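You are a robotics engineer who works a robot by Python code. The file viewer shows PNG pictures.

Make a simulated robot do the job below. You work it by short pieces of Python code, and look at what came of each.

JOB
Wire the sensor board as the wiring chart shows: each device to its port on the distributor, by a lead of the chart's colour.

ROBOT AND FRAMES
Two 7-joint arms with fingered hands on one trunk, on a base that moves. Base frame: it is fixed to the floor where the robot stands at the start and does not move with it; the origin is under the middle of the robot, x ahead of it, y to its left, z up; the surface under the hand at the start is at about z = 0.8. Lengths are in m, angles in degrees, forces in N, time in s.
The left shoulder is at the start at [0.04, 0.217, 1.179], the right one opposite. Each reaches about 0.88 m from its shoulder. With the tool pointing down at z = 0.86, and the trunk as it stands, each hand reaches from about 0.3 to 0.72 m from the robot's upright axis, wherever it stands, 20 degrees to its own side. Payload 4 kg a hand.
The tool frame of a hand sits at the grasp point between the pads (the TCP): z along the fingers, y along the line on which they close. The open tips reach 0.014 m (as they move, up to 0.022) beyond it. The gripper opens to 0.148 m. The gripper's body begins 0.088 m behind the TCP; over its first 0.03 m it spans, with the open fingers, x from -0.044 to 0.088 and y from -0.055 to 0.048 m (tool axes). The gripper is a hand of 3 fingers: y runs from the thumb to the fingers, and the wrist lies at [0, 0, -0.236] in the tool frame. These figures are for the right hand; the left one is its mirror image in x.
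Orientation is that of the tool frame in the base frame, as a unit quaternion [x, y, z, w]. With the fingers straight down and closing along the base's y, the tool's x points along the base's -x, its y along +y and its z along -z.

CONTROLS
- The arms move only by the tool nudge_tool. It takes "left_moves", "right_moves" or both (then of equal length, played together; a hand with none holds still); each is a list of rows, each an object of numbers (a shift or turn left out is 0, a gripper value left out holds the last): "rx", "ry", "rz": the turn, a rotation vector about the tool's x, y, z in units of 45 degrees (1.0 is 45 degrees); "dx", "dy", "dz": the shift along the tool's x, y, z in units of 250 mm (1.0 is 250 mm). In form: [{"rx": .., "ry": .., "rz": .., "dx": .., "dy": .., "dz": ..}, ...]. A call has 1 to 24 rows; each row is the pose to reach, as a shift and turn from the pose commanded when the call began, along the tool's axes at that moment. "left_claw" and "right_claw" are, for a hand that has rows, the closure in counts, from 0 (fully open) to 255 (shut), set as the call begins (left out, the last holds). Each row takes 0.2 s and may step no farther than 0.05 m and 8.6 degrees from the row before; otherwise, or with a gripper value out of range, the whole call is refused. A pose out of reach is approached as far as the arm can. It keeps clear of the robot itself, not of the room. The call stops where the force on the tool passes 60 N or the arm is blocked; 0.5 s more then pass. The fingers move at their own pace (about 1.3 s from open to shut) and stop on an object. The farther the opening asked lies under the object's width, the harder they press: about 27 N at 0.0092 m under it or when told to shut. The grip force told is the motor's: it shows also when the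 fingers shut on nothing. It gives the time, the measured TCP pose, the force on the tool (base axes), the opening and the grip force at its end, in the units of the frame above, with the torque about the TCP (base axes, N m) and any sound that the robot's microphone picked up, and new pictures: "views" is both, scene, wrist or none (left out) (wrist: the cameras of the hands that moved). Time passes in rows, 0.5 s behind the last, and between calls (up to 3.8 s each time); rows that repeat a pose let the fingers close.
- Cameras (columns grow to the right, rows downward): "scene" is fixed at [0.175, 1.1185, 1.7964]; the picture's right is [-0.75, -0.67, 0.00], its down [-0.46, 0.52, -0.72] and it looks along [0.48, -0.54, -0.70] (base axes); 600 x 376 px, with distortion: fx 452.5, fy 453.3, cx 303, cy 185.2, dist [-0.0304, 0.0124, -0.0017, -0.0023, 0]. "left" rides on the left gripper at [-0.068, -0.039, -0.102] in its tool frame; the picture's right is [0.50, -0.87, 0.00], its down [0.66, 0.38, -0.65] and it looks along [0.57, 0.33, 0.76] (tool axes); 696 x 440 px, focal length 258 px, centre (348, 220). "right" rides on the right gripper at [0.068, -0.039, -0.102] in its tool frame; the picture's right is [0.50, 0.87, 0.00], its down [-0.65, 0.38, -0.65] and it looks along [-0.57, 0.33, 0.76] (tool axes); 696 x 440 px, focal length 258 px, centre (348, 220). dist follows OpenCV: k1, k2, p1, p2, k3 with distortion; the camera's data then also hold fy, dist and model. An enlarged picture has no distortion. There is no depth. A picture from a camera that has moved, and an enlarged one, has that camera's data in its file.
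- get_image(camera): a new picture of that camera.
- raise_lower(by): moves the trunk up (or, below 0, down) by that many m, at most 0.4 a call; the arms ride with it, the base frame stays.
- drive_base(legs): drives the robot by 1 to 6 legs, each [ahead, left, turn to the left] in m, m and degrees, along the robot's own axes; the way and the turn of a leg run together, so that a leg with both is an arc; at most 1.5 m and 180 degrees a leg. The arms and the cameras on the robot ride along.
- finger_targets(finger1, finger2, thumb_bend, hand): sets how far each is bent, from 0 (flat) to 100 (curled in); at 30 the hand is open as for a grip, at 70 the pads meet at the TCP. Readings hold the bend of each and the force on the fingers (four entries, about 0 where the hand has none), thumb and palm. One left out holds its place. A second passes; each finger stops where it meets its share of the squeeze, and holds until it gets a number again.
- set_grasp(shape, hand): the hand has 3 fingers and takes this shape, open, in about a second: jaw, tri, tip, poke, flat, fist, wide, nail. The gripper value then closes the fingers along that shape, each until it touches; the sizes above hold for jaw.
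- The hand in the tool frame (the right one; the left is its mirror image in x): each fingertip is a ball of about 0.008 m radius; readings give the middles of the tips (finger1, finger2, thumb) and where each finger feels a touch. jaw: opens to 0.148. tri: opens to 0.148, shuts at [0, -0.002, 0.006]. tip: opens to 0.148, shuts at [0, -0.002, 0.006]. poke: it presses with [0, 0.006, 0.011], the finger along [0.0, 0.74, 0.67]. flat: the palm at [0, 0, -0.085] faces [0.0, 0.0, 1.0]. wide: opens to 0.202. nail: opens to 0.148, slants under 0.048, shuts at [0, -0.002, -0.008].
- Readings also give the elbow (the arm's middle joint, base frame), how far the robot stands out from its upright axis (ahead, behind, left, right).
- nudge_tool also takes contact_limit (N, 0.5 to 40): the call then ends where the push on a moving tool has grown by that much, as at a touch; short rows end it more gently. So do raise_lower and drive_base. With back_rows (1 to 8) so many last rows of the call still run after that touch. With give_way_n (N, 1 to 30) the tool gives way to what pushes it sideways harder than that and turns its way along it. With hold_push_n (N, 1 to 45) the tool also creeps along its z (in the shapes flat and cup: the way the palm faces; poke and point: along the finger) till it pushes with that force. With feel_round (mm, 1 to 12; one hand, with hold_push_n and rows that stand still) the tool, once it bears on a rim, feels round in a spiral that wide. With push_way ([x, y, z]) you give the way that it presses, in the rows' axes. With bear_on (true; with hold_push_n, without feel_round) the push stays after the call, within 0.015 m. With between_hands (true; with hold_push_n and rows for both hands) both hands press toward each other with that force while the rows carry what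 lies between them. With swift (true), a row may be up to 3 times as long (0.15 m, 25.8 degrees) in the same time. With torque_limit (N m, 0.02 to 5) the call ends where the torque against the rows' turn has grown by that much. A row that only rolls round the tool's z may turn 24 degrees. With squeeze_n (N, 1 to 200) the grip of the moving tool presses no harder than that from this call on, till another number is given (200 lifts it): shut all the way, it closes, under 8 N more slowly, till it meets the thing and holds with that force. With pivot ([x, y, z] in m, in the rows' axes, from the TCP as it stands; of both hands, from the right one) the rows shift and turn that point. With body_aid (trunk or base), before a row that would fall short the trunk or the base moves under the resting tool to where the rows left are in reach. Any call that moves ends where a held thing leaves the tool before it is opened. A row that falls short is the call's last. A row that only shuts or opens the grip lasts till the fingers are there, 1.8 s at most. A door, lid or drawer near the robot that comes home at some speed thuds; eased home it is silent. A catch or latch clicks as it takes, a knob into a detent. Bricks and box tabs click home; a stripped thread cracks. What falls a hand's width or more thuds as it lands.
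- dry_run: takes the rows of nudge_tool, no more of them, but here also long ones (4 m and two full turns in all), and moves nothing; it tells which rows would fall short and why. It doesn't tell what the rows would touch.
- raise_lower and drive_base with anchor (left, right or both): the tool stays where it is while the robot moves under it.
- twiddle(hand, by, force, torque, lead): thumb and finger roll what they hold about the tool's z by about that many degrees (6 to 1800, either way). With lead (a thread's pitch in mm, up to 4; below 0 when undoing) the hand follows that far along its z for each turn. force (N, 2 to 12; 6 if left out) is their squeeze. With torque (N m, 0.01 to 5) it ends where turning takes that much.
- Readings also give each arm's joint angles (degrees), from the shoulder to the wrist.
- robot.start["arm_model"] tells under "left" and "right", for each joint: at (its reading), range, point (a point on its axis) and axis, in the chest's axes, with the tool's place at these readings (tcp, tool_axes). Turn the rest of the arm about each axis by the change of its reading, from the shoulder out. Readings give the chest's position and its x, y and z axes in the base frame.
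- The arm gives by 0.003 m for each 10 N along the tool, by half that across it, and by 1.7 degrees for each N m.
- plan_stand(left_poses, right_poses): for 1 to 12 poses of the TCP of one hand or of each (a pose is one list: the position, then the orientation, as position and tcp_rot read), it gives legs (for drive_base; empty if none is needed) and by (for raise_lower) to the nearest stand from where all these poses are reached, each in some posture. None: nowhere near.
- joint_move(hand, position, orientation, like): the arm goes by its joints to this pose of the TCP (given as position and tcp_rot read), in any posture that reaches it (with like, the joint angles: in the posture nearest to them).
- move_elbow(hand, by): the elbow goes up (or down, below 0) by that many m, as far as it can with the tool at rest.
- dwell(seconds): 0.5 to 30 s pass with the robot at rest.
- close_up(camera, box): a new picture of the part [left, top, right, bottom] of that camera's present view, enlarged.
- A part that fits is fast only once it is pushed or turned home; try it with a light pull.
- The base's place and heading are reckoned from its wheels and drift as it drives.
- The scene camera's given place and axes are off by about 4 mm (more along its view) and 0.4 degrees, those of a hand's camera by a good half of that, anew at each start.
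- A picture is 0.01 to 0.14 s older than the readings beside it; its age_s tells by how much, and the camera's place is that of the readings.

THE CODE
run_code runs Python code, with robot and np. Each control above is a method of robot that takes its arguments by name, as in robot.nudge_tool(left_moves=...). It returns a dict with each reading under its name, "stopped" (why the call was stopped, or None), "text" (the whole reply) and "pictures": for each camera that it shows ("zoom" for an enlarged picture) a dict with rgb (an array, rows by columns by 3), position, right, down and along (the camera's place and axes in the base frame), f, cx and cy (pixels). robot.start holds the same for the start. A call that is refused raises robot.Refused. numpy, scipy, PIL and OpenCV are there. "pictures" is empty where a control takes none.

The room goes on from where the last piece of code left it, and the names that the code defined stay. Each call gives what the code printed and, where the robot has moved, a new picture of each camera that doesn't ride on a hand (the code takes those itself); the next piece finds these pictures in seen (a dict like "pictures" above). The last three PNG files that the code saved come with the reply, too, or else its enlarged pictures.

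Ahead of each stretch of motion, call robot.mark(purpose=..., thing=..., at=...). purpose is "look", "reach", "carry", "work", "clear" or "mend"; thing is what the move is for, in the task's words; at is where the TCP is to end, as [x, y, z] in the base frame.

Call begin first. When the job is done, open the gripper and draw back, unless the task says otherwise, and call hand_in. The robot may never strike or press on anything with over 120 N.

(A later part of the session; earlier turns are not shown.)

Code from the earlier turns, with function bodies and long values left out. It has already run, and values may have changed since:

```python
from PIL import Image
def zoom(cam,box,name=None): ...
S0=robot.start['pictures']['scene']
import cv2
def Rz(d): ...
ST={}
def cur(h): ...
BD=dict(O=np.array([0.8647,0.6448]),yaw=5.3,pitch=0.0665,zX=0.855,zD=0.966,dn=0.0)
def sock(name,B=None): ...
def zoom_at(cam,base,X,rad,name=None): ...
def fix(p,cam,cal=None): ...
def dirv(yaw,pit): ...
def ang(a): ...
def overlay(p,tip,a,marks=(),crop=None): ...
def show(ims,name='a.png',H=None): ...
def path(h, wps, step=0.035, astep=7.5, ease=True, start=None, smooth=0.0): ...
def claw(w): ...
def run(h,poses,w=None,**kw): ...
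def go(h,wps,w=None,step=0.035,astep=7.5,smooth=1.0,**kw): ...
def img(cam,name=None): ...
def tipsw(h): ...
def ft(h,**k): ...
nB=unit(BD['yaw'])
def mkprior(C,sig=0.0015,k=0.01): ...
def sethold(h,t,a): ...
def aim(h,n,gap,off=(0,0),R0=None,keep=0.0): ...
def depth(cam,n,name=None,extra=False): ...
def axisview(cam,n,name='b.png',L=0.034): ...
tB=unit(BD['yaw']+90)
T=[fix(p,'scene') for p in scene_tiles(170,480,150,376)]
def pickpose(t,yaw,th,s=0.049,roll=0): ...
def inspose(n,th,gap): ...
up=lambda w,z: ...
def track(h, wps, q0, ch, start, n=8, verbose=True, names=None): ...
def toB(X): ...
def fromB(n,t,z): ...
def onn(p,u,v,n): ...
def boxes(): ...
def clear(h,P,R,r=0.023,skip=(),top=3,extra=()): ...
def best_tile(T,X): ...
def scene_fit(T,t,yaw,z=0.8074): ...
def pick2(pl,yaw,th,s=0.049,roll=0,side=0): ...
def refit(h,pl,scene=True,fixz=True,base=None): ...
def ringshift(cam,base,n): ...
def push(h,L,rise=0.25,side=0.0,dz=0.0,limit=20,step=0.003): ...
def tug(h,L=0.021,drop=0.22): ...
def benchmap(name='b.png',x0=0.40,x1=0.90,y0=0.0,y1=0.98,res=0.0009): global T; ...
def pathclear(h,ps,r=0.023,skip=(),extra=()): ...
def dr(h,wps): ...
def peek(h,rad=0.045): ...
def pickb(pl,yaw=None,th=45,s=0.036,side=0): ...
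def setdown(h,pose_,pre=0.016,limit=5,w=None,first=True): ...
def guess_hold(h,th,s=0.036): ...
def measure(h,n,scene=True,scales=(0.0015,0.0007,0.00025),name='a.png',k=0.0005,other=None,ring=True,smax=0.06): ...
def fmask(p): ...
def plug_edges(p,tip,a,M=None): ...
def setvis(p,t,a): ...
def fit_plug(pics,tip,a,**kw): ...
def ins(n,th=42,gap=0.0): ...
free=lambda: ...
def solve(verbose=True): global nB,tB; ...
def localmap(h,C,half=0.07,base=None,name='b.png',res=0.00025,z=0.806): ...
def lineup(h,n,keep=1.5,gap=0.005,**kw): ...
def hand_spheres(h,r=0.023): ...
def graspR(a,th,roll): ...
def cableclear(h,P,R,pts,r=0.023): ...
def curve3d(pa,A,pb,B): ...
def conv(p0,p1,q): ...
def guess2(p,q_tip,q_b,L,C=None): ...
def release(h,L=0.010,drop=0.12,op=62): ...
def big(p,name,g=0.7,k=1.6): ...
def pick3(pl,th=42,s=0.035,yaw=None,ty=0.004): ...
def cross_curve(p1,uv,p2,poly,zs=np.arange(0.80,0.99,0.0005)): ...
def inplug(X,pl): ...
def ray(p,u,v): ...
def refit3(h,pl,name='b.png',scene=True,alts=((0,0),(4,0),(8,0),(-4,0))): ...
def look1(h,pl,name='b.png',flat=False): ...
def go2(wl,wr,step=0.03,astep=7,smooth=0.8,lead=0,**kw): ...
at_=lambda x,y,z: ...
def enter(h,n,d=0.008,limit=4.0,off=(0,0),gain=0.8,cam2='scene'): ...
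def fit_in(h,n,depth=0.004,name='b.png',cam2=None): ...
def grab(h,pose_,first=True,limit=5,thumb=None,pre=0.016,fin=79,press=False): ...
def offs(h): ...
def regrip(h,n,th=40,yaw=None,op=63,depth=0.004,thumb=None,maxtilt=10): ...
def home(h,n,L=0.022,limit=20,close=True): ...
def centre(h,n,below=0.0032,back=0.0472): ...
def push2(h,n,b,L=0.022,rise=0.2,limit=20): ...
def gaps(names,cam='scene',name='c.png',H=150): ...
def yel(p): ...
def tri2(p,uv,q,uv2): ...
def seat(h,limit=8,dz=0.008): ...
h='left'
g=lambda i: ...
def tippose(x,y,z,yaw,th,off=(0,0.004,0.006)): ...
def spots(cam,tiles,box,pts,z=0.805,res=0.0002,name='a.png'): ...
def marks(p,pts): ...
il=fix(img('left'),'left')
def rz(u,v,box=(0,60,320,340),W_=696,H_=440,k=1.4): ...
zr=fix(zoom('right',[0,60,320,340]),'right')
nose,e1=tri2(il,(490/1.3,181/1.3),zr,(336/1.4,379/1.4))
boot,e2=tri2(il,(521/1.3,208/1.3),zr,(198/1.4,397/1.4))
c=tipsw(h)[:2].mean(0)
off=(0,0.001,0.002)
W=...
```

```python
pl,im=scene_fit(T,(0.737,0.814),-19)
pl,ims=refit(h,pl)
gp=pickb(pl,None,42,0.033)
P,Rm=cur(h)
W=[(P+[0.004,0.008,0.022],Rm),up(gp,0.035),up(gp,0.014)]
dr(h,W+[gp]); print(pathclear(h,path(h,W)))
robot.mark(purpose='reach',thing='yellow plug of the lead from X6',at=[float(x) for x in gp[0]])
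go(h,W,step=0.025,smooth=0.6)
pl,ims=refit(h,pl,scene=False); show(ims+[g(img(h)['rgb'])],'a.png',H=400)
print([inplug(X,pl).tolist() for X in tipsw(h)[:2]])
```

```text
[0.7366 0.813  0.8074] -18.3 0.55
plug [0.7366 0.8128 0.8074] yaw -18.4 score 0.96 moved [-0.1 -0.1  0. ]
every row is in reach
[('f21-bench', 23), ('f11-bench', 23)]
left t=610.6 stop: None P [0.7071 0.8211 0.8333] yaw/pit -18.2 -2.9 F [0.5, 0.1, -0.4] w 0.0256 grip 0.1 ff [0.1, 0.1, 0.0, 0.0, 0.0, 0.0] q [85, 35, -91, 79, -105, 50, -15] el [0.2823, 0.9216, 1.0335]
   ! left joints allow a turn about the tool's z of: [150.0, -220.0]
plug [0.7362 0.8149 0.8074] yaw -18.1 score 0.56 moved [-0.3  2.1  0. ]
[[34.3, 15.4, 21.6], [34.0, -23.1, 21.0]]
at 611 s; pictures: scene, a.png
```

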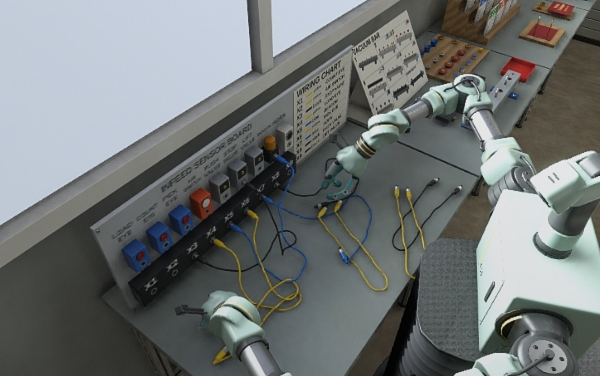

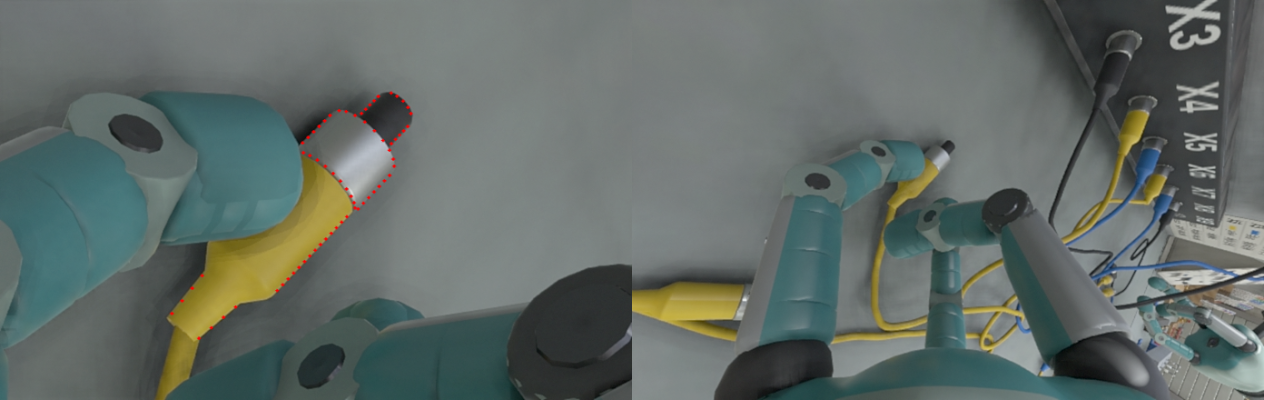

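```python
gp=pickb(pl,None,42,0.034)
ok=grab(h,gp,first=False); print(ok)
if ok:
    seat(h)
    t,a=look1(h,pl,name='a.png'); sethold(h,t,a); offs(h)
```

```text
left t=612.8 stop: stopped in row 6 (left hand): the force on the tool changed by as much as was asked; the commanded pose now lies on the row's line, as far along as the tool got P [0.7093 0.826  0.8241] yaw/pit -18.2 -2.7 F [2.0, -0.9, 7.3] w 0.0275 grip 3.1 ff [3.5, 3.0, 0.0, 0.0, 0.0, 0.0] q [84, 35, -91, 78, -105, 49, -16] el [0.2807, 0.9212, 1.028]
   ! left_touch: [[-0.0185, 0.016, 0.0154], [0.0138, 0.0173, 0.015], -]
   ! left joints allow a turn about the tool's z of: [150.0, -220.0]
   ! stopped in row 6 (left hand): the force on the tool changed by as much as was asked; the commanded pose now lies on the row's line, as far along as the tool got
   err [3.6 1.1 5.9] [[-0.021, 0.013, 0.0078], [0.0184, 0.0137, 0.0062], [-0.0005, 0.0244, -0.0276]] [0.8095 0.8103 0.8281]
left t=614.9 P [0.7066 0.8259 0.8191] F [-0.6, -0.1, 1.7] ff [3.5, 2.4, 0.0, 0.0, 0.0, 0.0] grip 3.1 tips [[-0.0131, 0.0037, 0.0103], [0.0135, 0.0, 0.0113], [-0.0005, 0.0244, -0.0276]] [66.0, 65.0, 96.0] z [0.8089 0.8108 0.8232] ['left_touch: [[-0.0079, 0.0035, 0.0126], [0.0075, 0.0015, 0.0112], -]']
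left t=616.0 P [0.7069 0.8256 0.8187] F [0.7, -1.0, 1.9] ff [5.3, 5.1, 0.0, 0.1, 0.1, 0.0] grip 5.1 tips [[-0.0116, 0.0028, 0.0075], [0.0146, 0.0017, 0.0101], [-0.0005, 0.0244, -0.0276]] [67.0, 65.0, 94.0] z [0.8112 0.8101 0.8228] ['left_touch: [[-0.0072, 0.0031, 0.008], [0.0088, 0.0048, 0.0105], -]']
True
left t=617.0 stop: None P [0.7074 0.8256 0.8166] yaw/pit -18.1 -2.8 F [-1.0, 1.0, 4.2] w 0.0288 grip 6.6 ff [6.9, 6.5, 0.0, 0.0, 0.0, 0.0] q [84, 35, -91, 78, -105, 49, -16] el [0.28, 0.9204, 1.0246]
   ! left_touch: [[-0.0058, 0.0036, 0.0092], [0.0095, 0.0018, 0.0102], -]
   ! left joints allow a turn about the tool's z of: [150.0, -220.0]
    [[-0.0116, 0.0028, 0.0075], [0.014, 0.0009, 0.0091]] [0.8091 0.8093]
plug [0.7437 0.817  0.8091] [-10.2   1. ] score 0.56 tips(s,lat,h) [[32.8, 13.1, 9.1], [33.8, -12.6, 9.3]] axis h 8.5
   s 33.3 tips above axis 0.7
at 617 s; pictures: scene, a.png
```

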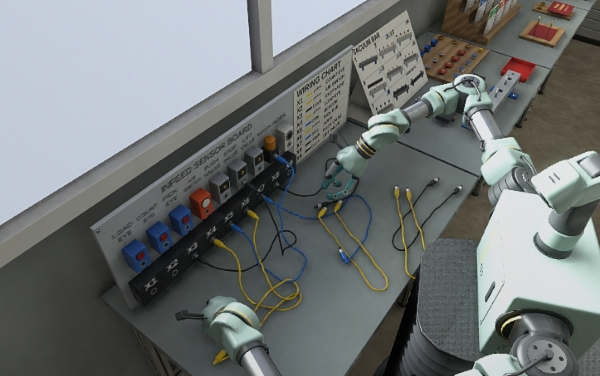

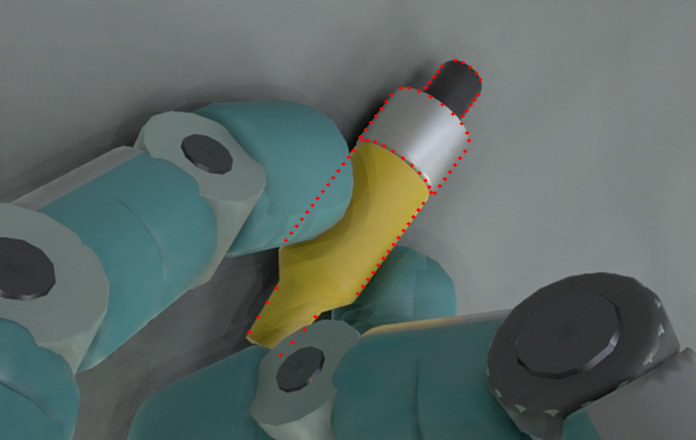

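```python
P,Rm=cur(h); w=aim(h,'D3',0.014,keep=0)
W=[(P+[-0.003,0,0.04],Rm),(w[0]-nB*0.04+[0,0.01,-0.02],w[1]),w]
print(dr(h,W+[aim(h,'D3',-0.012)]),pathclear(h,path(h,W+[aim(h,'D3',-0.006)])))
robot.mark(purpose='carry',thing='yellow plug from X6 to the PICK EYE',at=[float(x) for x in w[0]])
go(h,W,step=0.02,astep=6,smooth=0.8)
measure(h,'D3',scene=False,other='right')
Image.fromarray(cv2.resize(g(img('right')['rgb'])[:,:400],None,fx=1.6,fy=1.6,interpolation=cv2.INTER_CUBIC)).save('b.png')
```

```text
every row is in reach
True [('th2-dev3', 20), ('f10-dev3', 20), ('f11-bench', 27), ('f21-bench', 27)]
left t=619.9 stop: None P [0.791  0.7649 0.9738] yaw/pit -3.3 -4.1 F [-0.3, 0.0, 0.3] w 0.0282 grip 5.3 ff [5.5, 5.1, 0.0, 0.0, 0.0, 0.0] q [100, 17, -92, 64, -112, 66, 3] el [0.3631, 0.8458, 1.1259]
   ! left_touch: [[-0.0075, 0.0043, 0.0086], [0.0078, 0.0043, 0.0103], -]
   ! left joints allow a turn about the tool's z of: [170.0, -190.0]
cam shift [-1.4  0.  -1.1] was [-14.2  -0.9  -4.7  -0.2  -0.2] now (n,t,z,yaw,pitch) [ -5.2 -47.2 -75.7 -44.2 -49.3] score 0.49 s 93.9 pinch off [ 1.2  3.7 -1.5] th 67
at 620 s; pictures: scene, a.png, b.png
```

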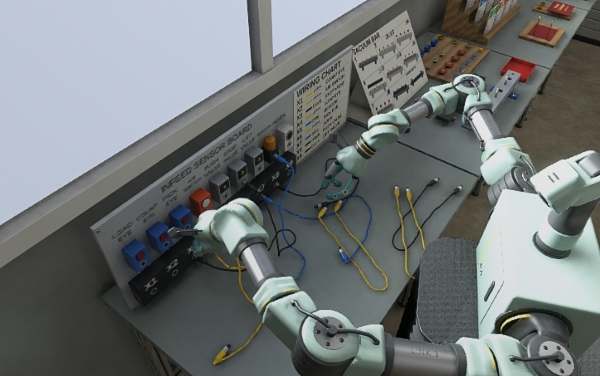

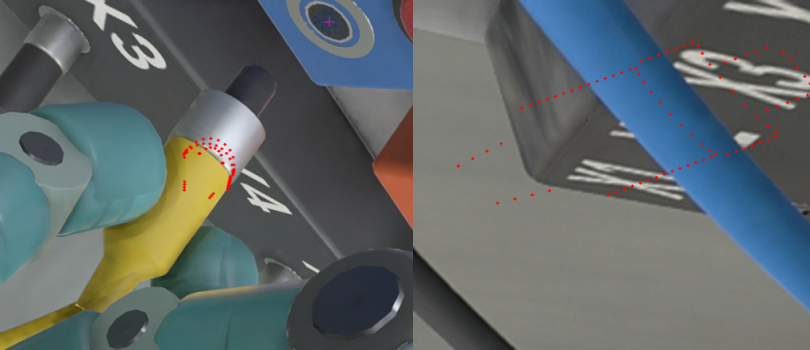

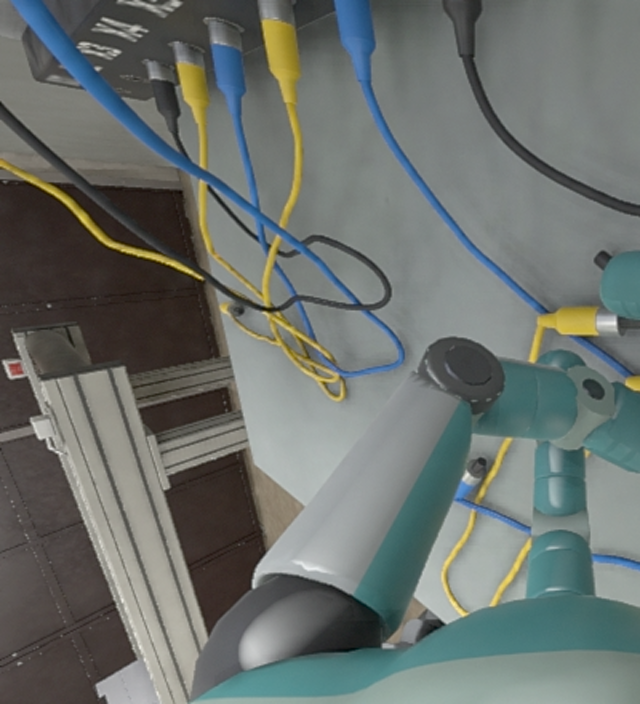

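```python
guess_hold(h,42,0.033)
measure(h,'D3',scene=False)
Image.fromarray(g(zoom_at('scene',fix(S0,'scene'),sock('D3')-nB*0.03,0.06)['rgb'])).save('b.png')
```

```text
cam shift [-1.4  0.  -1.1] was [-15.2  -5.4  -6.6  -8.1  -1.1] now (n,t,z,yaw,pitch) [-16.3  -8.9 -19.5 -15.3 -20.6] score 0.43 s 35.3 pinch off [ 0.3 -0.6  1.1] th 61
at 620 s; pictures: a.png, b.png
```

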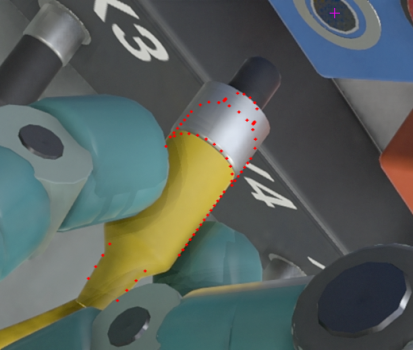

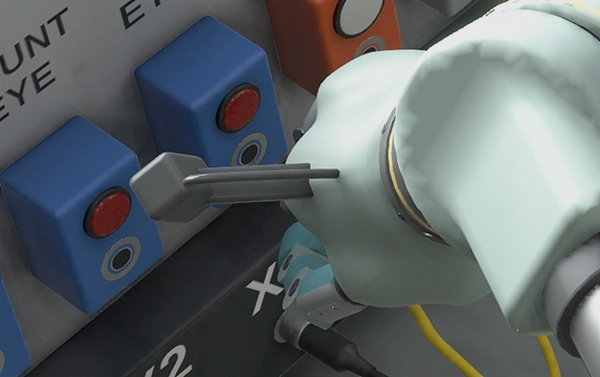

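```python
def setrel(h,n,v):
    sethold(h,sock(n)+Rz(BD['yaw'])@np.array(v[:3])/1000,dirv(BD['yaw']+v[3],v[4]))
setrel(h,'D3',[-14.2,-0.9,-4.7,-0.2,-0.2])
measure(h,'D3',scene=False,scales=(0.0007,0.00025))
```

```text
cam shift [-1.4  0.  -1.1] was [-14.2  -0.9  -4.7  -0.2  -0.2] now (n,t,z,yaw,pitch) [-13.9   0.6  -6.2   1.1   1.5] score 0.48 s 34.0 pinch off [-0.  -0.7  1.1] th 39
at 620 s; pictures: a.png
```

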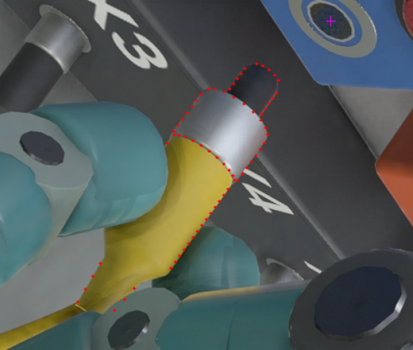

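```python
w=aim(h,'D3',0.004,keep=1)
robot.mark(purpose='carry',thing='yellow plug from X6 to the PICK EYE',at=[float(x) for x in w[0]])
go(h,[w],step=0.007,astep=5)
measure(h,'D3',scene=False,scales=(0.0007,0.00025))
show([axisview(h,'D3',None),g(zoom_at('scene',fix(S0,'scene'),sock('D3')-nB*0.01,0.03)['rgb'])],'b.png',H=300)
```

```text
left t=620.8 stop: None P [0.8019 0.7654 0.9809] yaw/pit -3.8 -4.8 F [0.2, -0.5, 0.4] w 0.0283 grip 5.2 ff [5.4, 5.2, 0.0, 0.1, 0.0, 0.0] q [101, 14, -92, 58, -110, 67, -2] el [0.3727, 0.8322, 1.1308]
   ! left_touch: [[-0.0066, 0.0041, 0.0087], [0.0087, 0.0044, 0.01], -]
   ! left joints allow a turn about the tool's z of: [170.0, -200.0]
cam shift [ 0.  -0.8  0.5] was [-3.1 -0.1  0.5  0.5  0.9] now (n,t,z,yaw,pitch) [-4.  -0.6  0.2 -0.1 -0.3] score 0.51 s 33.1 pinch off [ 0.  -0.6  0.7] th 40
at 621 s; pictures: scene, a.png, b.png
```

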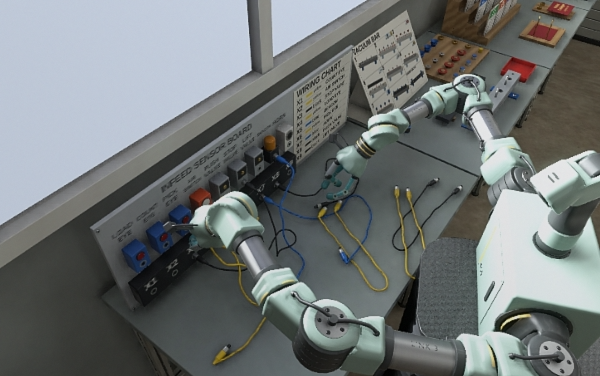

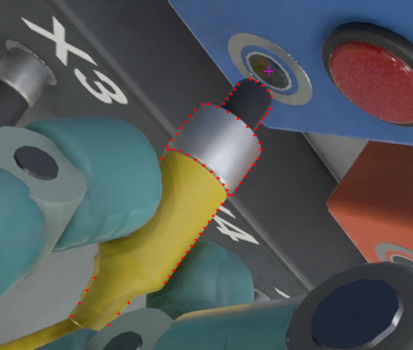

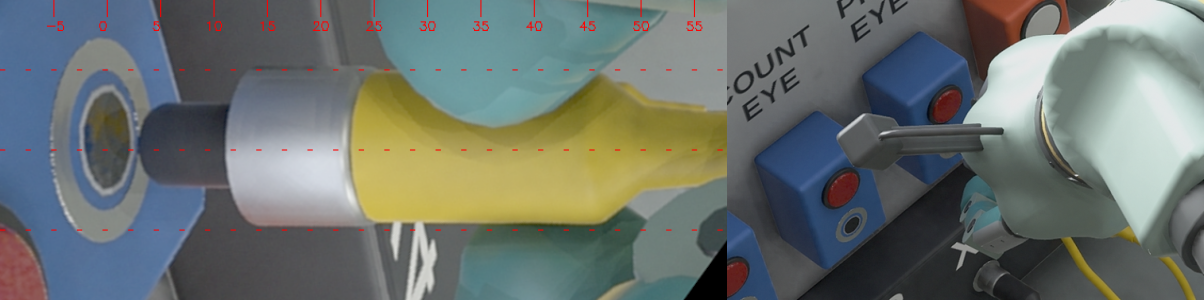

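```python
_axisview=axisview
def axisview(cam,n,name='b.png',L=0.034):
    if cam=='none': return np.zeros((280,20,3),np.uint8)
    return _axisview(cam,n,name,L)
CAM2='none'
robot.mark(purpose='work',thing='yellow plug into the PICK EYE',at=[float(x) for x in cur(h)[0]+nB*0.012])
r=enter(h,'D3',limit=3.5,cam2='none',off=(0,0.0003))
t,a=fit_in(h,'D3')
```

```text
left t=622.5 stop: stopped in row 4 (left hand): the force on the tool changed by as much as was asked; the commanded pose now lies on the row's line, as far along as the tool got P [0.8121 0.766  0.9811] yaw/pit -3.8 -4.9 F [-2.1, 0.4, -0.5] w 0.0266 grip 4.9 ff [4.9, 4.6, 0.0, 0.0, 0.0, 0.1] q [101, 12, -91, 54, -109, 67, -5] el [0.3795, 0.8213, 1.1281]
   ! left_touch: [[-0.0045, 0.0071, 0.0102], [0.0088, 0.0047, 0.0116], -]
   ! left joints allow a turn about the tool's z of: [160.0, -200.0]
   ! stopped in row 4 (left hand): the force on the tool changed by as much as was asked; the commanded pose now lies on the row's line, as far along as the tool got
   rel [ 6.2 -0.9  0.3 -0.2 -0.4] F [-2.1  0.6 -0.5]
D3 nose [ 2.3 -2.5 -2. ] yaw,pitch [-1.6 -2.2] boot [-47.6  -1.1  -0.1] score 0.49
at 623 s; pictures: scene, a.png, b.png
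```

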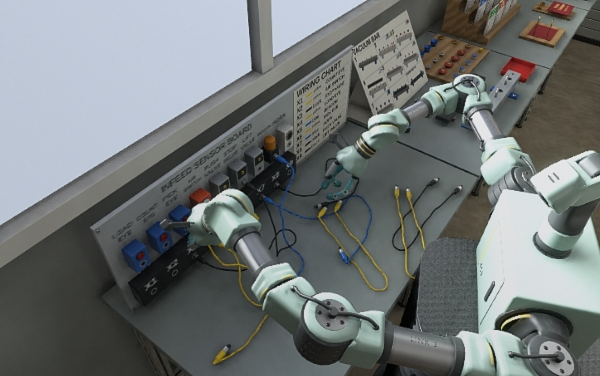

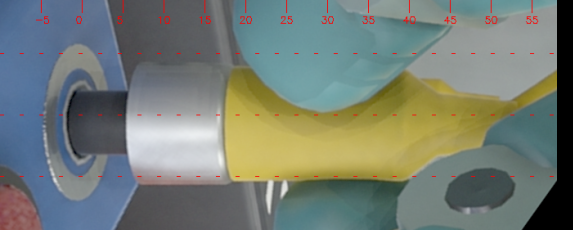

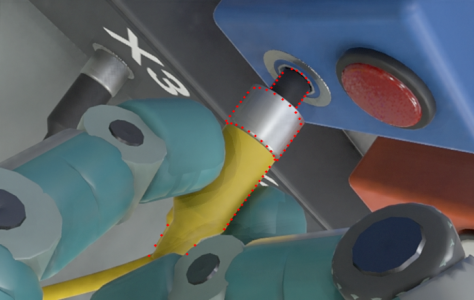

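```python
def fit_in(h,n,depth=0.004,name='b.png',cam2=None):
    cam2=cam2 or CAM2; S=sock(n); t0=S+nB*depth; pics=[]
    if h:
        base=fix(img(h),h); pics.append(fix(zoom_at(h,base,S-nB*0.022,0.034),h))
    if cam2!='none': pics.append(fix(zoom_at(cam2,fix(S0 if cam2=='scene' else img(cam2),cam2),S-nB*0.022,0.034),cam2))
    best=None; kw=dict(prior=mkprior(S,sig=0.001,k=0.01)) if len(pics)==1 else {}
    for dp,dy in ((0,0),(5,0),(4,4),(4,-4),(8,0),(-4,0)):
        o=fit_plug(pics,t0,dirv(BD['yaw']+dy,dp),flat=False,scales=(0.0015,0.0007,0.00025),**kw)
        e=Rz(-BD['yaw'])@(o[0]-S); sc=o[2]-0.05*max(0,np.hypot(e[1],e[2])*1000-1.5)
        if best is None or sc>best[0]: best=(sc,o)
    t,a,s=best[1]; B=Rz(-BD['yaw'])
    print(n,'nose',np.round(1000*B@(t-S),1),'yaw,pitch',np.round(np.array(ang(a))-[BD['yaw'],0],1),'boot',np.round(1000*B@(t-0.05*a-S),1),'score %.2f'%s)
    if name: show([overlay(p,t,a) for p in pics],name,H=300)
    return t,a
r=push(h,0.006,rise=0.1,limit=6)
axisview(h,'D3','a.png'); t,a=fit_in(h,'D3')
```

```text
left t=623.6 stop: None P [0.8175 0.767  0.9839] yaw/pit -3.8 -4.9 F [-1.7, -0.2, -0.5] w 0.0257 grip 2.6 ff [3.1, 2.8, 0.0, 0.0, 0.0, 0.1] q [101, 10, -91, 51, -108, 67, -7] el [0.3861, 0.8139, 1.1253]
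   ! left_touch: [[-0.0047, 0.0097, 0.016], [0.0074, 0.0054, 0.0171], -]
   ! left joints allow a turn about the tool's z of: [160.0, -200.0]
   F(n,t,z) [-1.7 -0.1 -0.5] [[-0.0083, 0.0064, 0.0068], [0.01, 0.0022, 0.0077]]
D3 nose [ 1.7 -0.   0.6] yaw,pitch [ 5.  16.8] boot [-46.   -4.1 -13.9] score 0.39
at 624 s; pictures: scene, a.png, b.png
```

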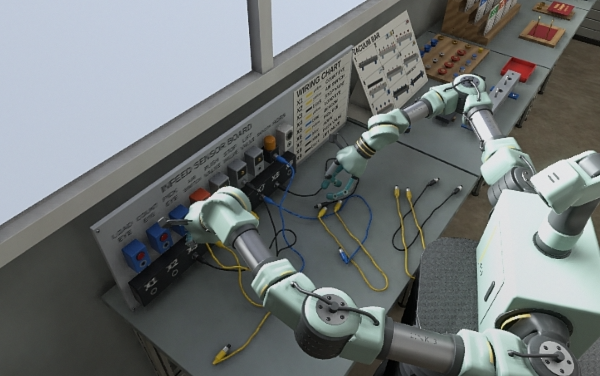

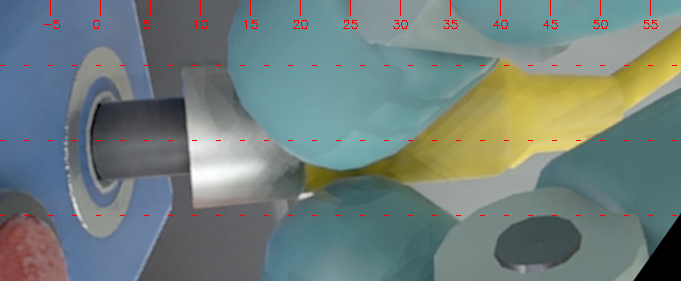

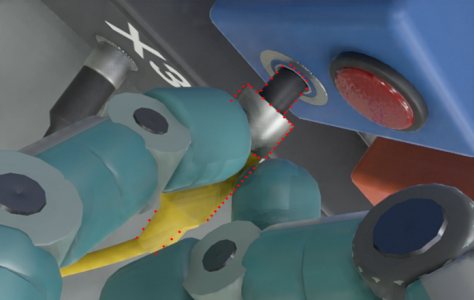

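```python
P,Rm=cur(h); B=Rz(-BD['yaw']); S=sock('D3')
print('tips',np.round(1000*(tipsw(h)[:2]-S)@Rz(BD['yaw']),1).tolist())
tc=np.array([[-0.0047,0.0097,0.016],[0.0074,0.0054,0.0171]]); print('touch',np.round(1000*(P+tc@Rm.T-S)@Rz(BD['yaw']),1).tolist())
base=fix(img(h),h); pz=fix(zoom_at(h,base,S-nB*0.022,0.034),h)
outs=[]
for dp,dy in ((17,5),(12,0),(22,8),(15,10)):
    o=fit_plug([pz],S+nB*0.002,dirv(BD['yaw']+dy,dp),flat=False,scales=(0.0007,0.00025),prior=mkprior(S,sig=0.001,k=0.01)); outs.append(o)
    print(np.round(1000*B@(o[0]-S),1),np.round(np.array(ang(o[1]))-[BD['yaw'],0],1),round(o[2],2))
o=max(outs,key=lambda o:o[2])
Image.fromarray(cv2.resize(overlay(pz,o[0],o[1]),None,fx=1.4,fy=1.4)).save('a.png')
Image.fromarray(g(zoom_at('scene',fix(S0,'scene'),S-nB*0.03,0.04)['rgb'])).save('b.png')
```

```text
tips [[-24.0, 9.3, 4.3], [-23.0, -9.3, 6.5]]
touch [[-21.1, 5.2, -4.8], [-19.0, -7.4, -2.8]]
[ 1.8 -0.   0.5] [ 5.4 17.5] 0.4
[ 1.3 -0.2  0.1] [ 2.5 12.7] 0.37
[ 1.8 -0.   0.5] [ 5.3 17.2] 0.39
[1.8 0.  0.6] [ 5.4 17.5] 0.4
at 624 s; pictures: a.png, b.png
```

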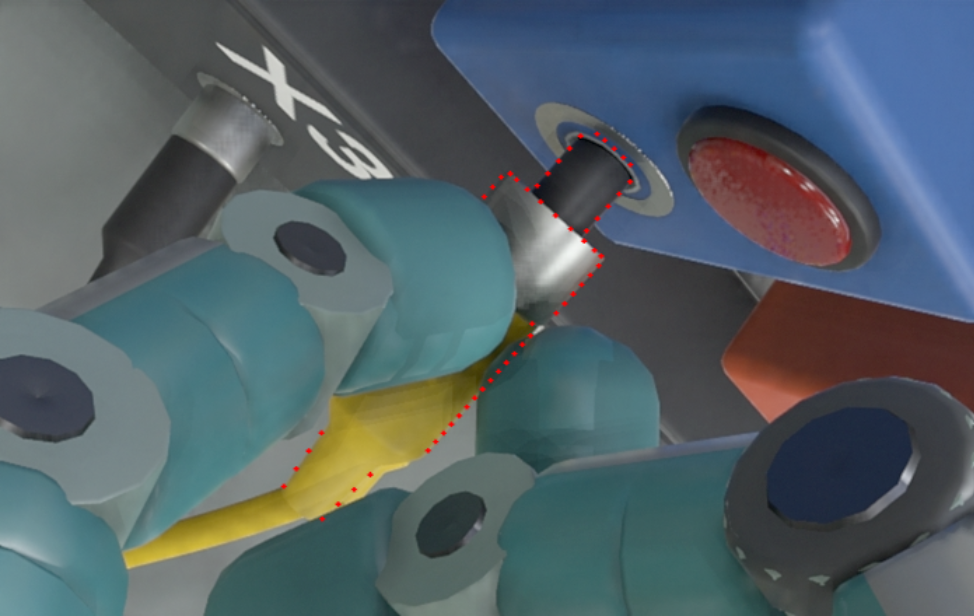

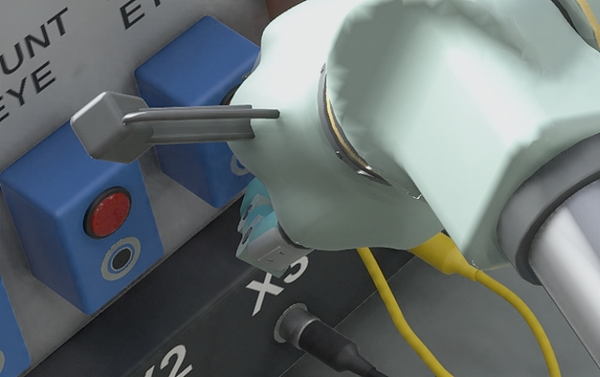

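```python
P,Rm=cur(h); Zv=np.array([0,0,1.])
ps=[(P+Zv*0.002+tB*0.0005,Rm),(P+Zv*0.004+tB*0.001+nB*0.0004,Rm),(P+Zv*0.0055+tB*0.0013+nB*0.0012,Rm),(P+Zv*0.006+tB*0.0013+nB*0.0022,Rm)]
robot.mark(purpose='mend',thing='level the tipped yellow plug in the PICK EYE socket',at=[float(x) for x in ps[-1][0]])
r=run(h,ps)
print(ST[h+'_fingertips'],np.round(1000*B@(cur(h)[0]-P),1))
axisview(h,'D3','a.png'); t,a=fit_in(h,'D3',depth=0.003)
```

```text
left t=624.8 stop: stopped in row 4 (left hand): the held thing left the tool; the commanded pose is now the measured one P [0.8178 0.7673 0.987 ] yaw/pit -3.8 -4.8 F [-0.5, 0.2, 0.0] w 0.0257 grip 0.1 ff [0.0, 0.0, 0.0, 0.0, 0.0, 0.0] q [101, 10, -91, 50, -108, 68, -8] el [0.3858, 0.8086, 1.1296]
   ! left joints allow a turn about the tool's z of: [160.0, -190.0]
   ! stopped in row 4 (left hand): the held thing left the tool; the commanded pose is now the measured one
[[-0.0039, 0.0049, 0.005], [0.009, 0.0024, 0.0063], [0.0001, 0.0255, -0.0311]] [0.3 0.3 3.1]
D3 nose [ 0.6 -0.4 -0. ] yaw,pitch [-11.8  -5.8] boot [-48.1   9.8   5. ] score 0.19
at 626 s; pictures: scene, a.png, b.png
```

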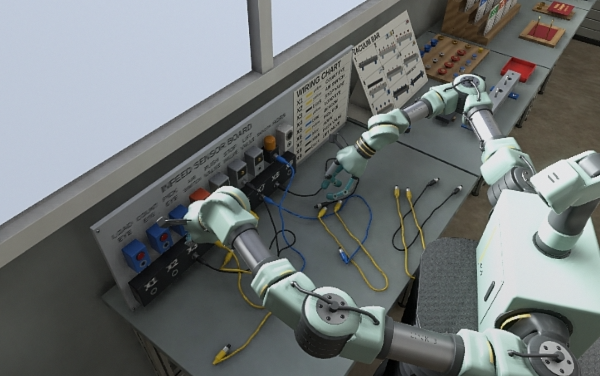

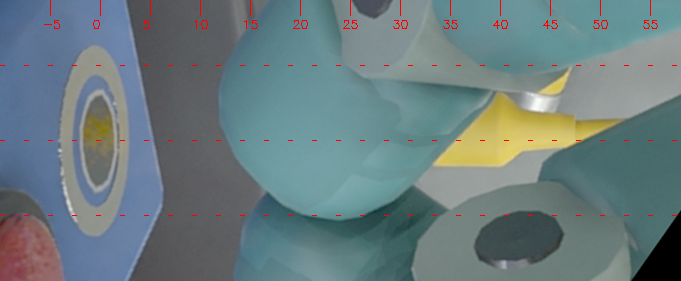

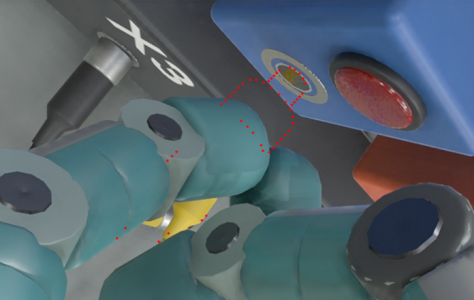

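```python
Image.fromarray(cv2.resize(g(img('left')['rgb']),None,fx=1.3,fy=1.3,interpolation=cv2.INTER_CUBIC)).save('a.png')
Image.fromarray(cv2.resize(g(zoom('right',[0,0,300,280])['rgb']),None,fx=1.5,fy=1.5,interpolation=cv2.INTER_CUBIC)).save('b.png')
benchmap('c.png',0.50,0.88,0.52,0.95,0.0005)
```

```text
at 626 s; pictures: a.png, b.png, c.png
```

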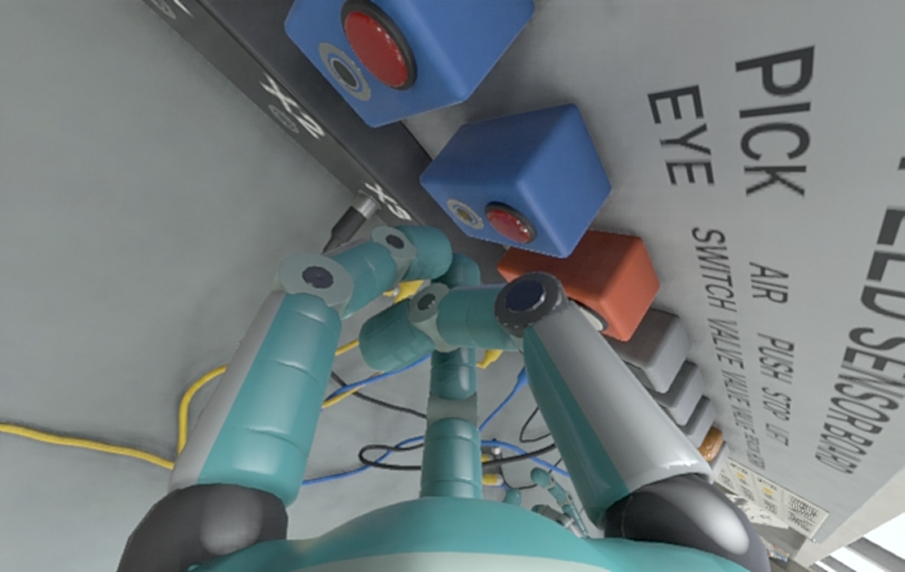

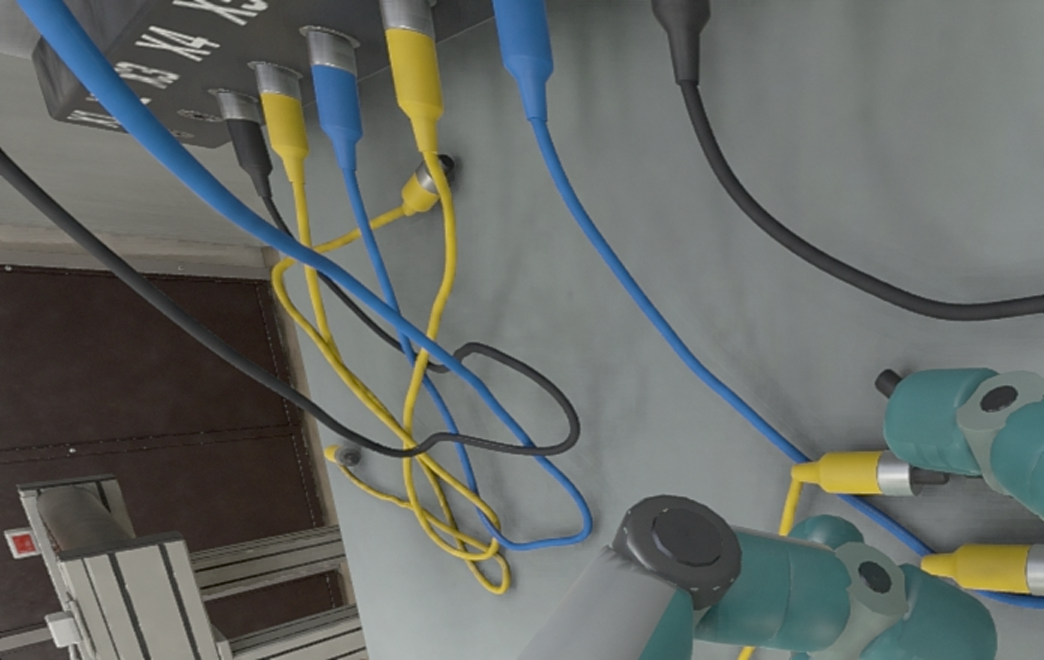

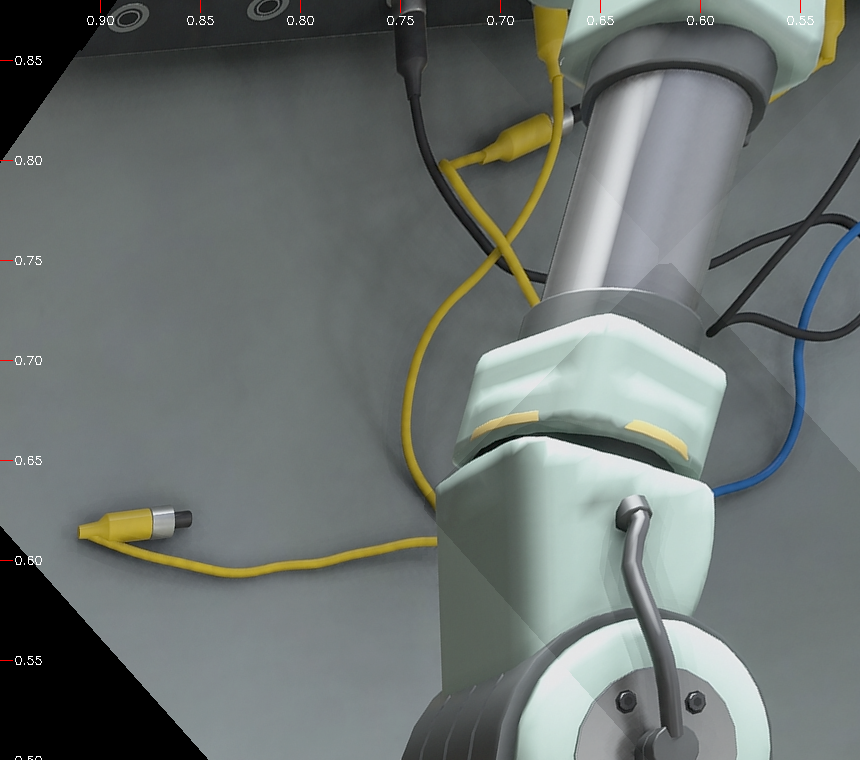

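```python
c=np.array([0.755,0.725,0.84]); ir=fix(img('right'),'right')
zs=fix(zoom_at('scene',fix(S0,'scene'),c,0.09),'scene'); zr=fix(zoom_at('right',ir,c,0.09),'right')
Image.fromarray(g(zs['rgb'])).save('a.png'); Image.fromarray(g(zr['rgb'])).save('b.png')
Image.fromarray(g(zoom('left',[120,150,380,400])['rgb'])).save('c.png')
```

```text
at 626 s; pictures: a.png, b.png, c.png
```

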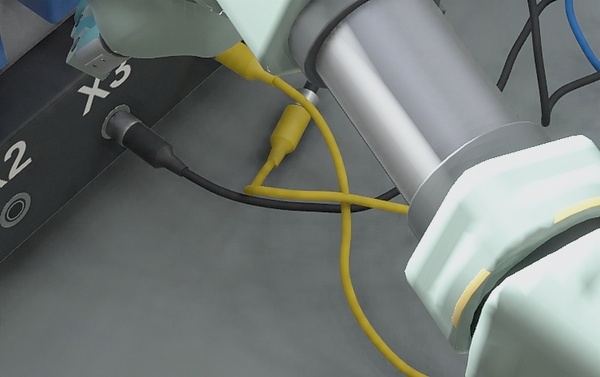

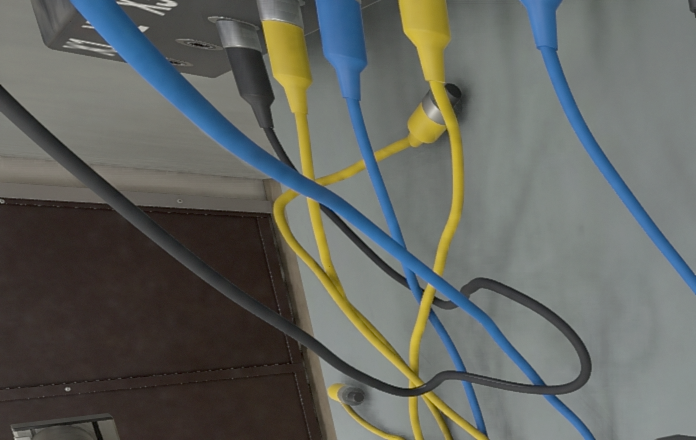

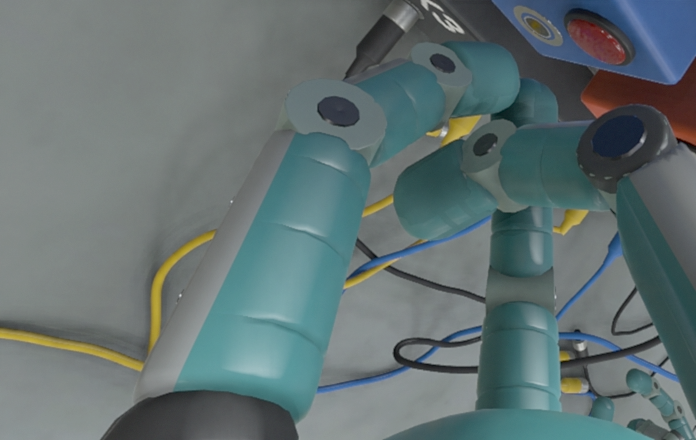

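```python
pA=[(410,143),(360,165),(310,185),(285,198),(279,212),(290,238),(315,268),(335,292),(365,328),(400,367),(440,402),(485,436)]
for uv in [(275,160),(262,177),(249,190),(270,191),(300,195),(325,197),(346,198),(380,203),(405,208)]:
    d,X=cross_curve(zs,uv,zr,pA,zs=np.arange(0.80,0.90,0.0005)); print('Yb',uv,round(d,1),np.round(X,4))
p4=[(301,115),(305,150),(313,200),(322,245),(335,285),(360,318),(395,355),(420,385)]
for uv in [(280,84),(310,107),(333,145),(344,185),(346,230),(347,280)]:
    d,X=cross_curve(zs,uv,zr,p4,zs=np.arange(0.80,0.90,0.0005)); print('X4',uv,round(d,1),np.round(X,4))
pK=[(268,128),(282,158),(325,210),(370,255),(415,287),(445,305)]
for uv in [(185,173),(215,189),(250,200),(290,207),(330,209),(375,200)]:
    d,X=cross_curve(zs,uv,zr,pK,zs=np.arange(0.80,0.90,0.0005)); print('K',uv,round(d,1),np.round(X,4))
```

```text
Yb (275, 160) 0.5 [0.7634 0.7323 0.864 ]
Yb (262, 177) 0.3 [0.7618 0.7425 0.862 ]
Yb (249, 190) 0.3 [0.7622 0.7508 0.8595]
Yb (270, 191) 0.4 [0.7521 0.7458 0.863 ]
Yb (300, 195) 0.7 [0.7401 0.7372 0.862 ]
Yb (325, 197) 0.2 [0.732  0.7287 0.859 ]
Yb (346, 198) 0.2 [0.7252 0.7214 0.857 ]
Yb (380, 203) 0.5 [0.713  0.7107 0.853 ]
Yb (405, 208) 0.8 [0.7038 0.703  0.8495]
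X4 (280, 84) 0.5 [0.7984 0.6982 0.8615]
X4 (310, 107) 0.7 [0.7761 0.6981 0.862 ]
X4 (333, 145) 0.4 [0.7515 0.7054 0.86  ]
X4 (344, 185) 0.2 [0.7324 0.7162 0.8555]
X4 (346, 230) 0.3 [0.7167 0.7304 0.848 ]
X4 (347, 280) 0.3 [0.7015 0.7451 0.837 ]
K (185, 173) 0.6 [0.7951 0.7638 0.8565]
K (215, 189) 1.1 [0.7794 0.7587 0.8525]
K (250, 200) 0.8 [0.7655 0.7492 0.8465]
K (290, 207) 0.6 [0.7514 0.7365 0.8405]
K (330, 209) 0.7 [0.7391 0.7218 0.835 ]
K (375, 200) 0.3 [0.7295 0.7008 0.8295]
at 626 s; pictures: none, as the robot has not moved
```

```python
P,Rm=cur(h); offo=(0,0.0085,0.0063)
cp=np.array([0.7435,0.7395,0.8565])
W=[(P-nB*0.035+[0,0,-0.012],Rm),tippose(cp[0],cp[1],cp[2]+0.03,39,28,offo)]
dr(h,W); print(pathclear(h,path(h,W)))
robot.mark(purpose='mend',thing='cord of the fallen yellow plug',at=[float(x) for x in tippose(*cp,39,28,offo)[0]])
go(h,W,step=0.025,smooth=0.6)
ft(h,finger1=65,finger2=65)
il=fix(img('left'),'left'); ir=fix(img('right'),'right')
zl=fix(zoom_at('left',il,cp,0.06),'left'); zr=fix(zoom_at('right',ir,cp,0.07),'right')
pts=[np.array(p) for p in [(0.7622,0.7508,0.8595),(0.7521,0.7458,0.863),(0.7401,0.7372,0.862),(0.732,0.7287,0.859),(0.7252,0.7214,0.857)]]
Image.fromarray(marks(zl,pts)).save('a.png'); Image.fromarray(marks(zr,pts+list(tipsw(h)[:2]))).save('b.png')
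```

```text
every row is in reach
[('th2-dev3', 32), ('f10-dev3', 33), ('f20-plugX4', 44), ('f20-plugX3', 49)]
left t=628.0 stop: None P [0.7462 0.7429 0.8949] yaw/pit 38.7 -16.8 F [-0.2, -0.5, -0.1] w 0.0261 grip 0.0 ff [0.0, 0.0, 0.0, 0.1, 0.0, 0.0] q [102, 6, -105, 66, -127, 88, 49] el [0.4009, 0.7833, 1.1335]
   ! left joints allow a turn about the tool's z of: [220.0, -140.0]
left t=629.0 P [0.7461 0.7426 0.8948] F [-0.2, 0.1, 0.2] ff [0.0, 0.0, 0.0, 0.1, 0.0, 0.0] grip 0.1 tips [[-0.0149, 0.0089, 0.0056], [0.0143, 0.0089, 0.0054], [0.0001, 0.0255, -0.0311]] [65.0, 65.0, 98.0] z [0.8857 0.8858 0.9101] []
at 629 s; pictures: scene, a.png, b.png
```

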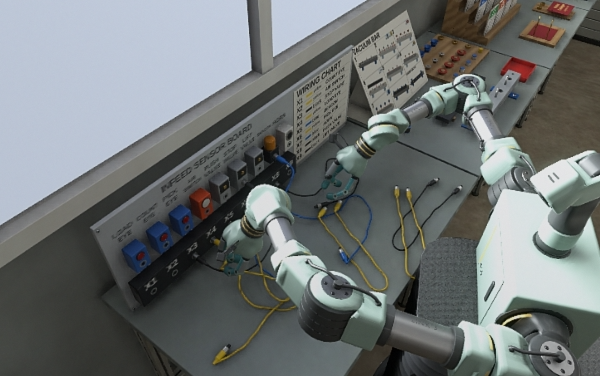

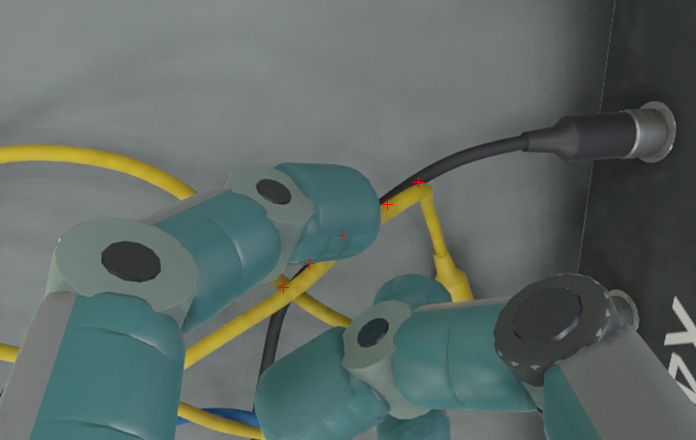

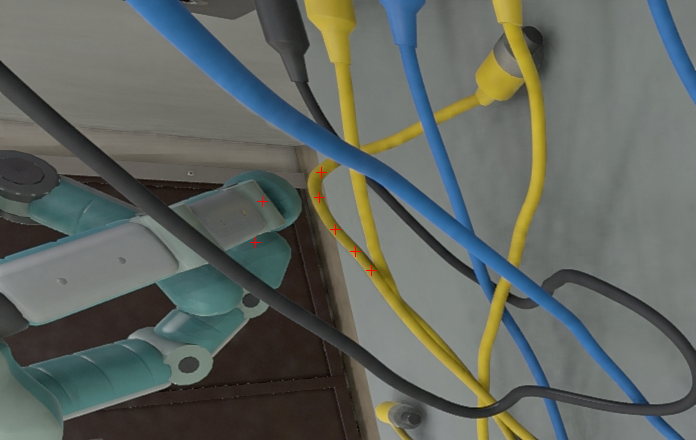

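```python
w=tippose(0.7445,0.7390,0.8515,39,28,offo)
go(h,[w],step=0.012)
ft(h,finger1=78,finger2=78)
il=fix(img('left'),'left'); ir=fix(img('right'),'right'); c=tipsw(h)[:2].mean(0)
zl=fix(zoom_at('left',il,c,0.035),'left'); zr=fix(zoom_at('right',ir,c,0.045),'right')
pts=list(tipsw(h)[:2])+[c]
show([marks(zl,pts),marks(zr,pts)],'a.png',H=440)
```

```text
left t=630.2 stop: None P [0.7487 0.7413 0.8616] yaw/pit 39.1 -17.1 F [0.7, 0.8, 0.4] w 0.0252 grip 0.1 ff [0.0, 0.0, 0.0, 0.1, 0.0, 0.0] q [99, 5, -105, 65, -128, 86, 51] el [0.4049, 0.7862, 1.1098]
   ! left joints allow a turn about the tool's z of: [230.0, -140.0]
left t=631.6 P [0.7488 0.7412 0.8616] F [0.0, 0.0, -0.7] ff [0.0, 0.1, 0.0, 0.0, 0.0, 0.0] grip 0.1 tips [[-0.0078, -0.0008, 0.0004], [0.0077, -0.0011, 0.001], [-0.0001, 0.0247, -0.0313]] [72.0, 72.0, 98.0] z [0.8616 0.8613 0.8777] []
at 632 s; pictures: scene, a.png
```

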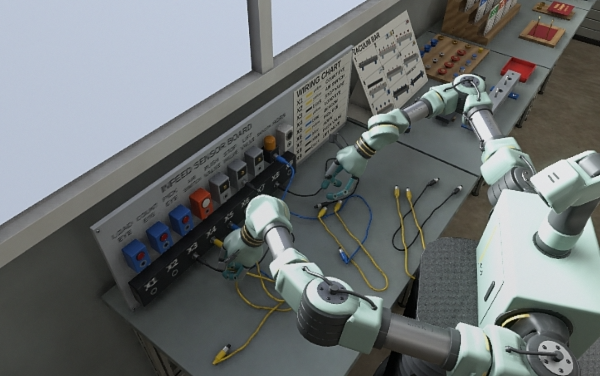

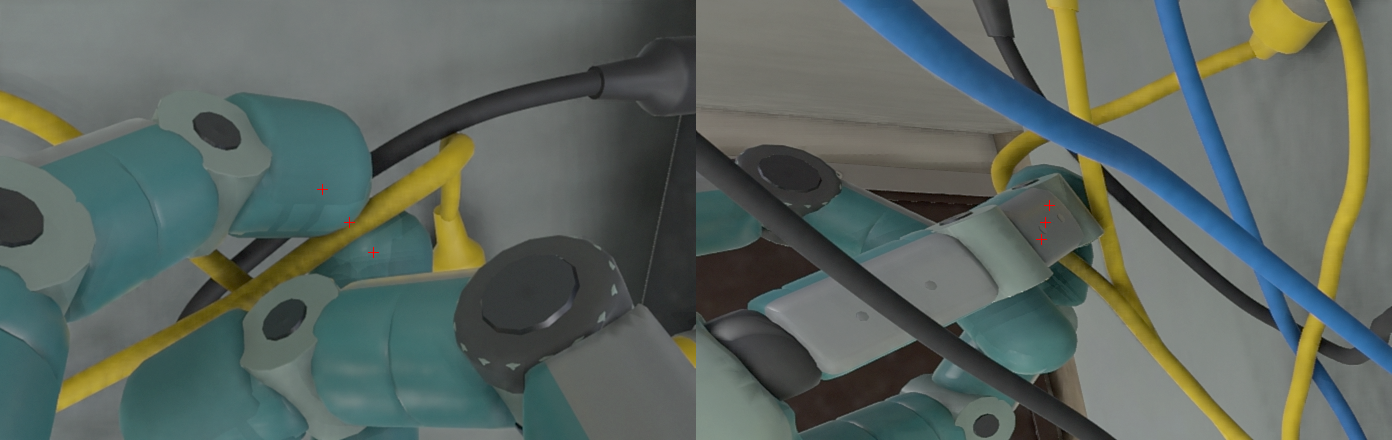

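```python
offc=(0,-0.001,0.001)
W=[tippose(0.755,0.735,0.90,36,28,offc),tippose(0.757,0.722,0.94,30,28,offc),tippose(0.752,0.725,0.995,22,28,offc)]
print(pathclear(h,path(h,W)))
robot.mark(purpose='mend',thing='lift the fallen yellow plug by its cord',at=[float(x) for x in W[-1][0]])
r=go(h,W,step=0.015,contact_limit=5)
il=fix(img('left'),'left'); ir=fix(img('right'),'right')
Image.fromarray(cv2.resize(g(il['rgb']),None,fx=1.3,fy=1.3,interpolation=cv2.INTER_CUBIC)).save('a.png')
Image.fromarray(g(zoom('right',[0,0,300,280])['rgb'])).save('b.png')
```

```text
[('f20-plugX4', 36), ('f20-plugX3', 46), ('th2-dev4', 70), ('th2-dev3', 73)]
left t=637.7 stop: None P [0.7506 0.7253 0.9954] yaw/pit 22.0 -16.9 F [-0.1, -0.2, 0.1] w 0.0275 grip 0.1 ff [0.1, 0.1, 0.1, 0.0, 0.1, 0.0] q [110, 7, -100, 63, -117, 89, 26] el [0.3832, 0.7845, 1.1832]
   ! left joints allow a turn about the tool's z of: [200.0, -160.0]
at 638 s; pictures: scene, a.png, b.png
```

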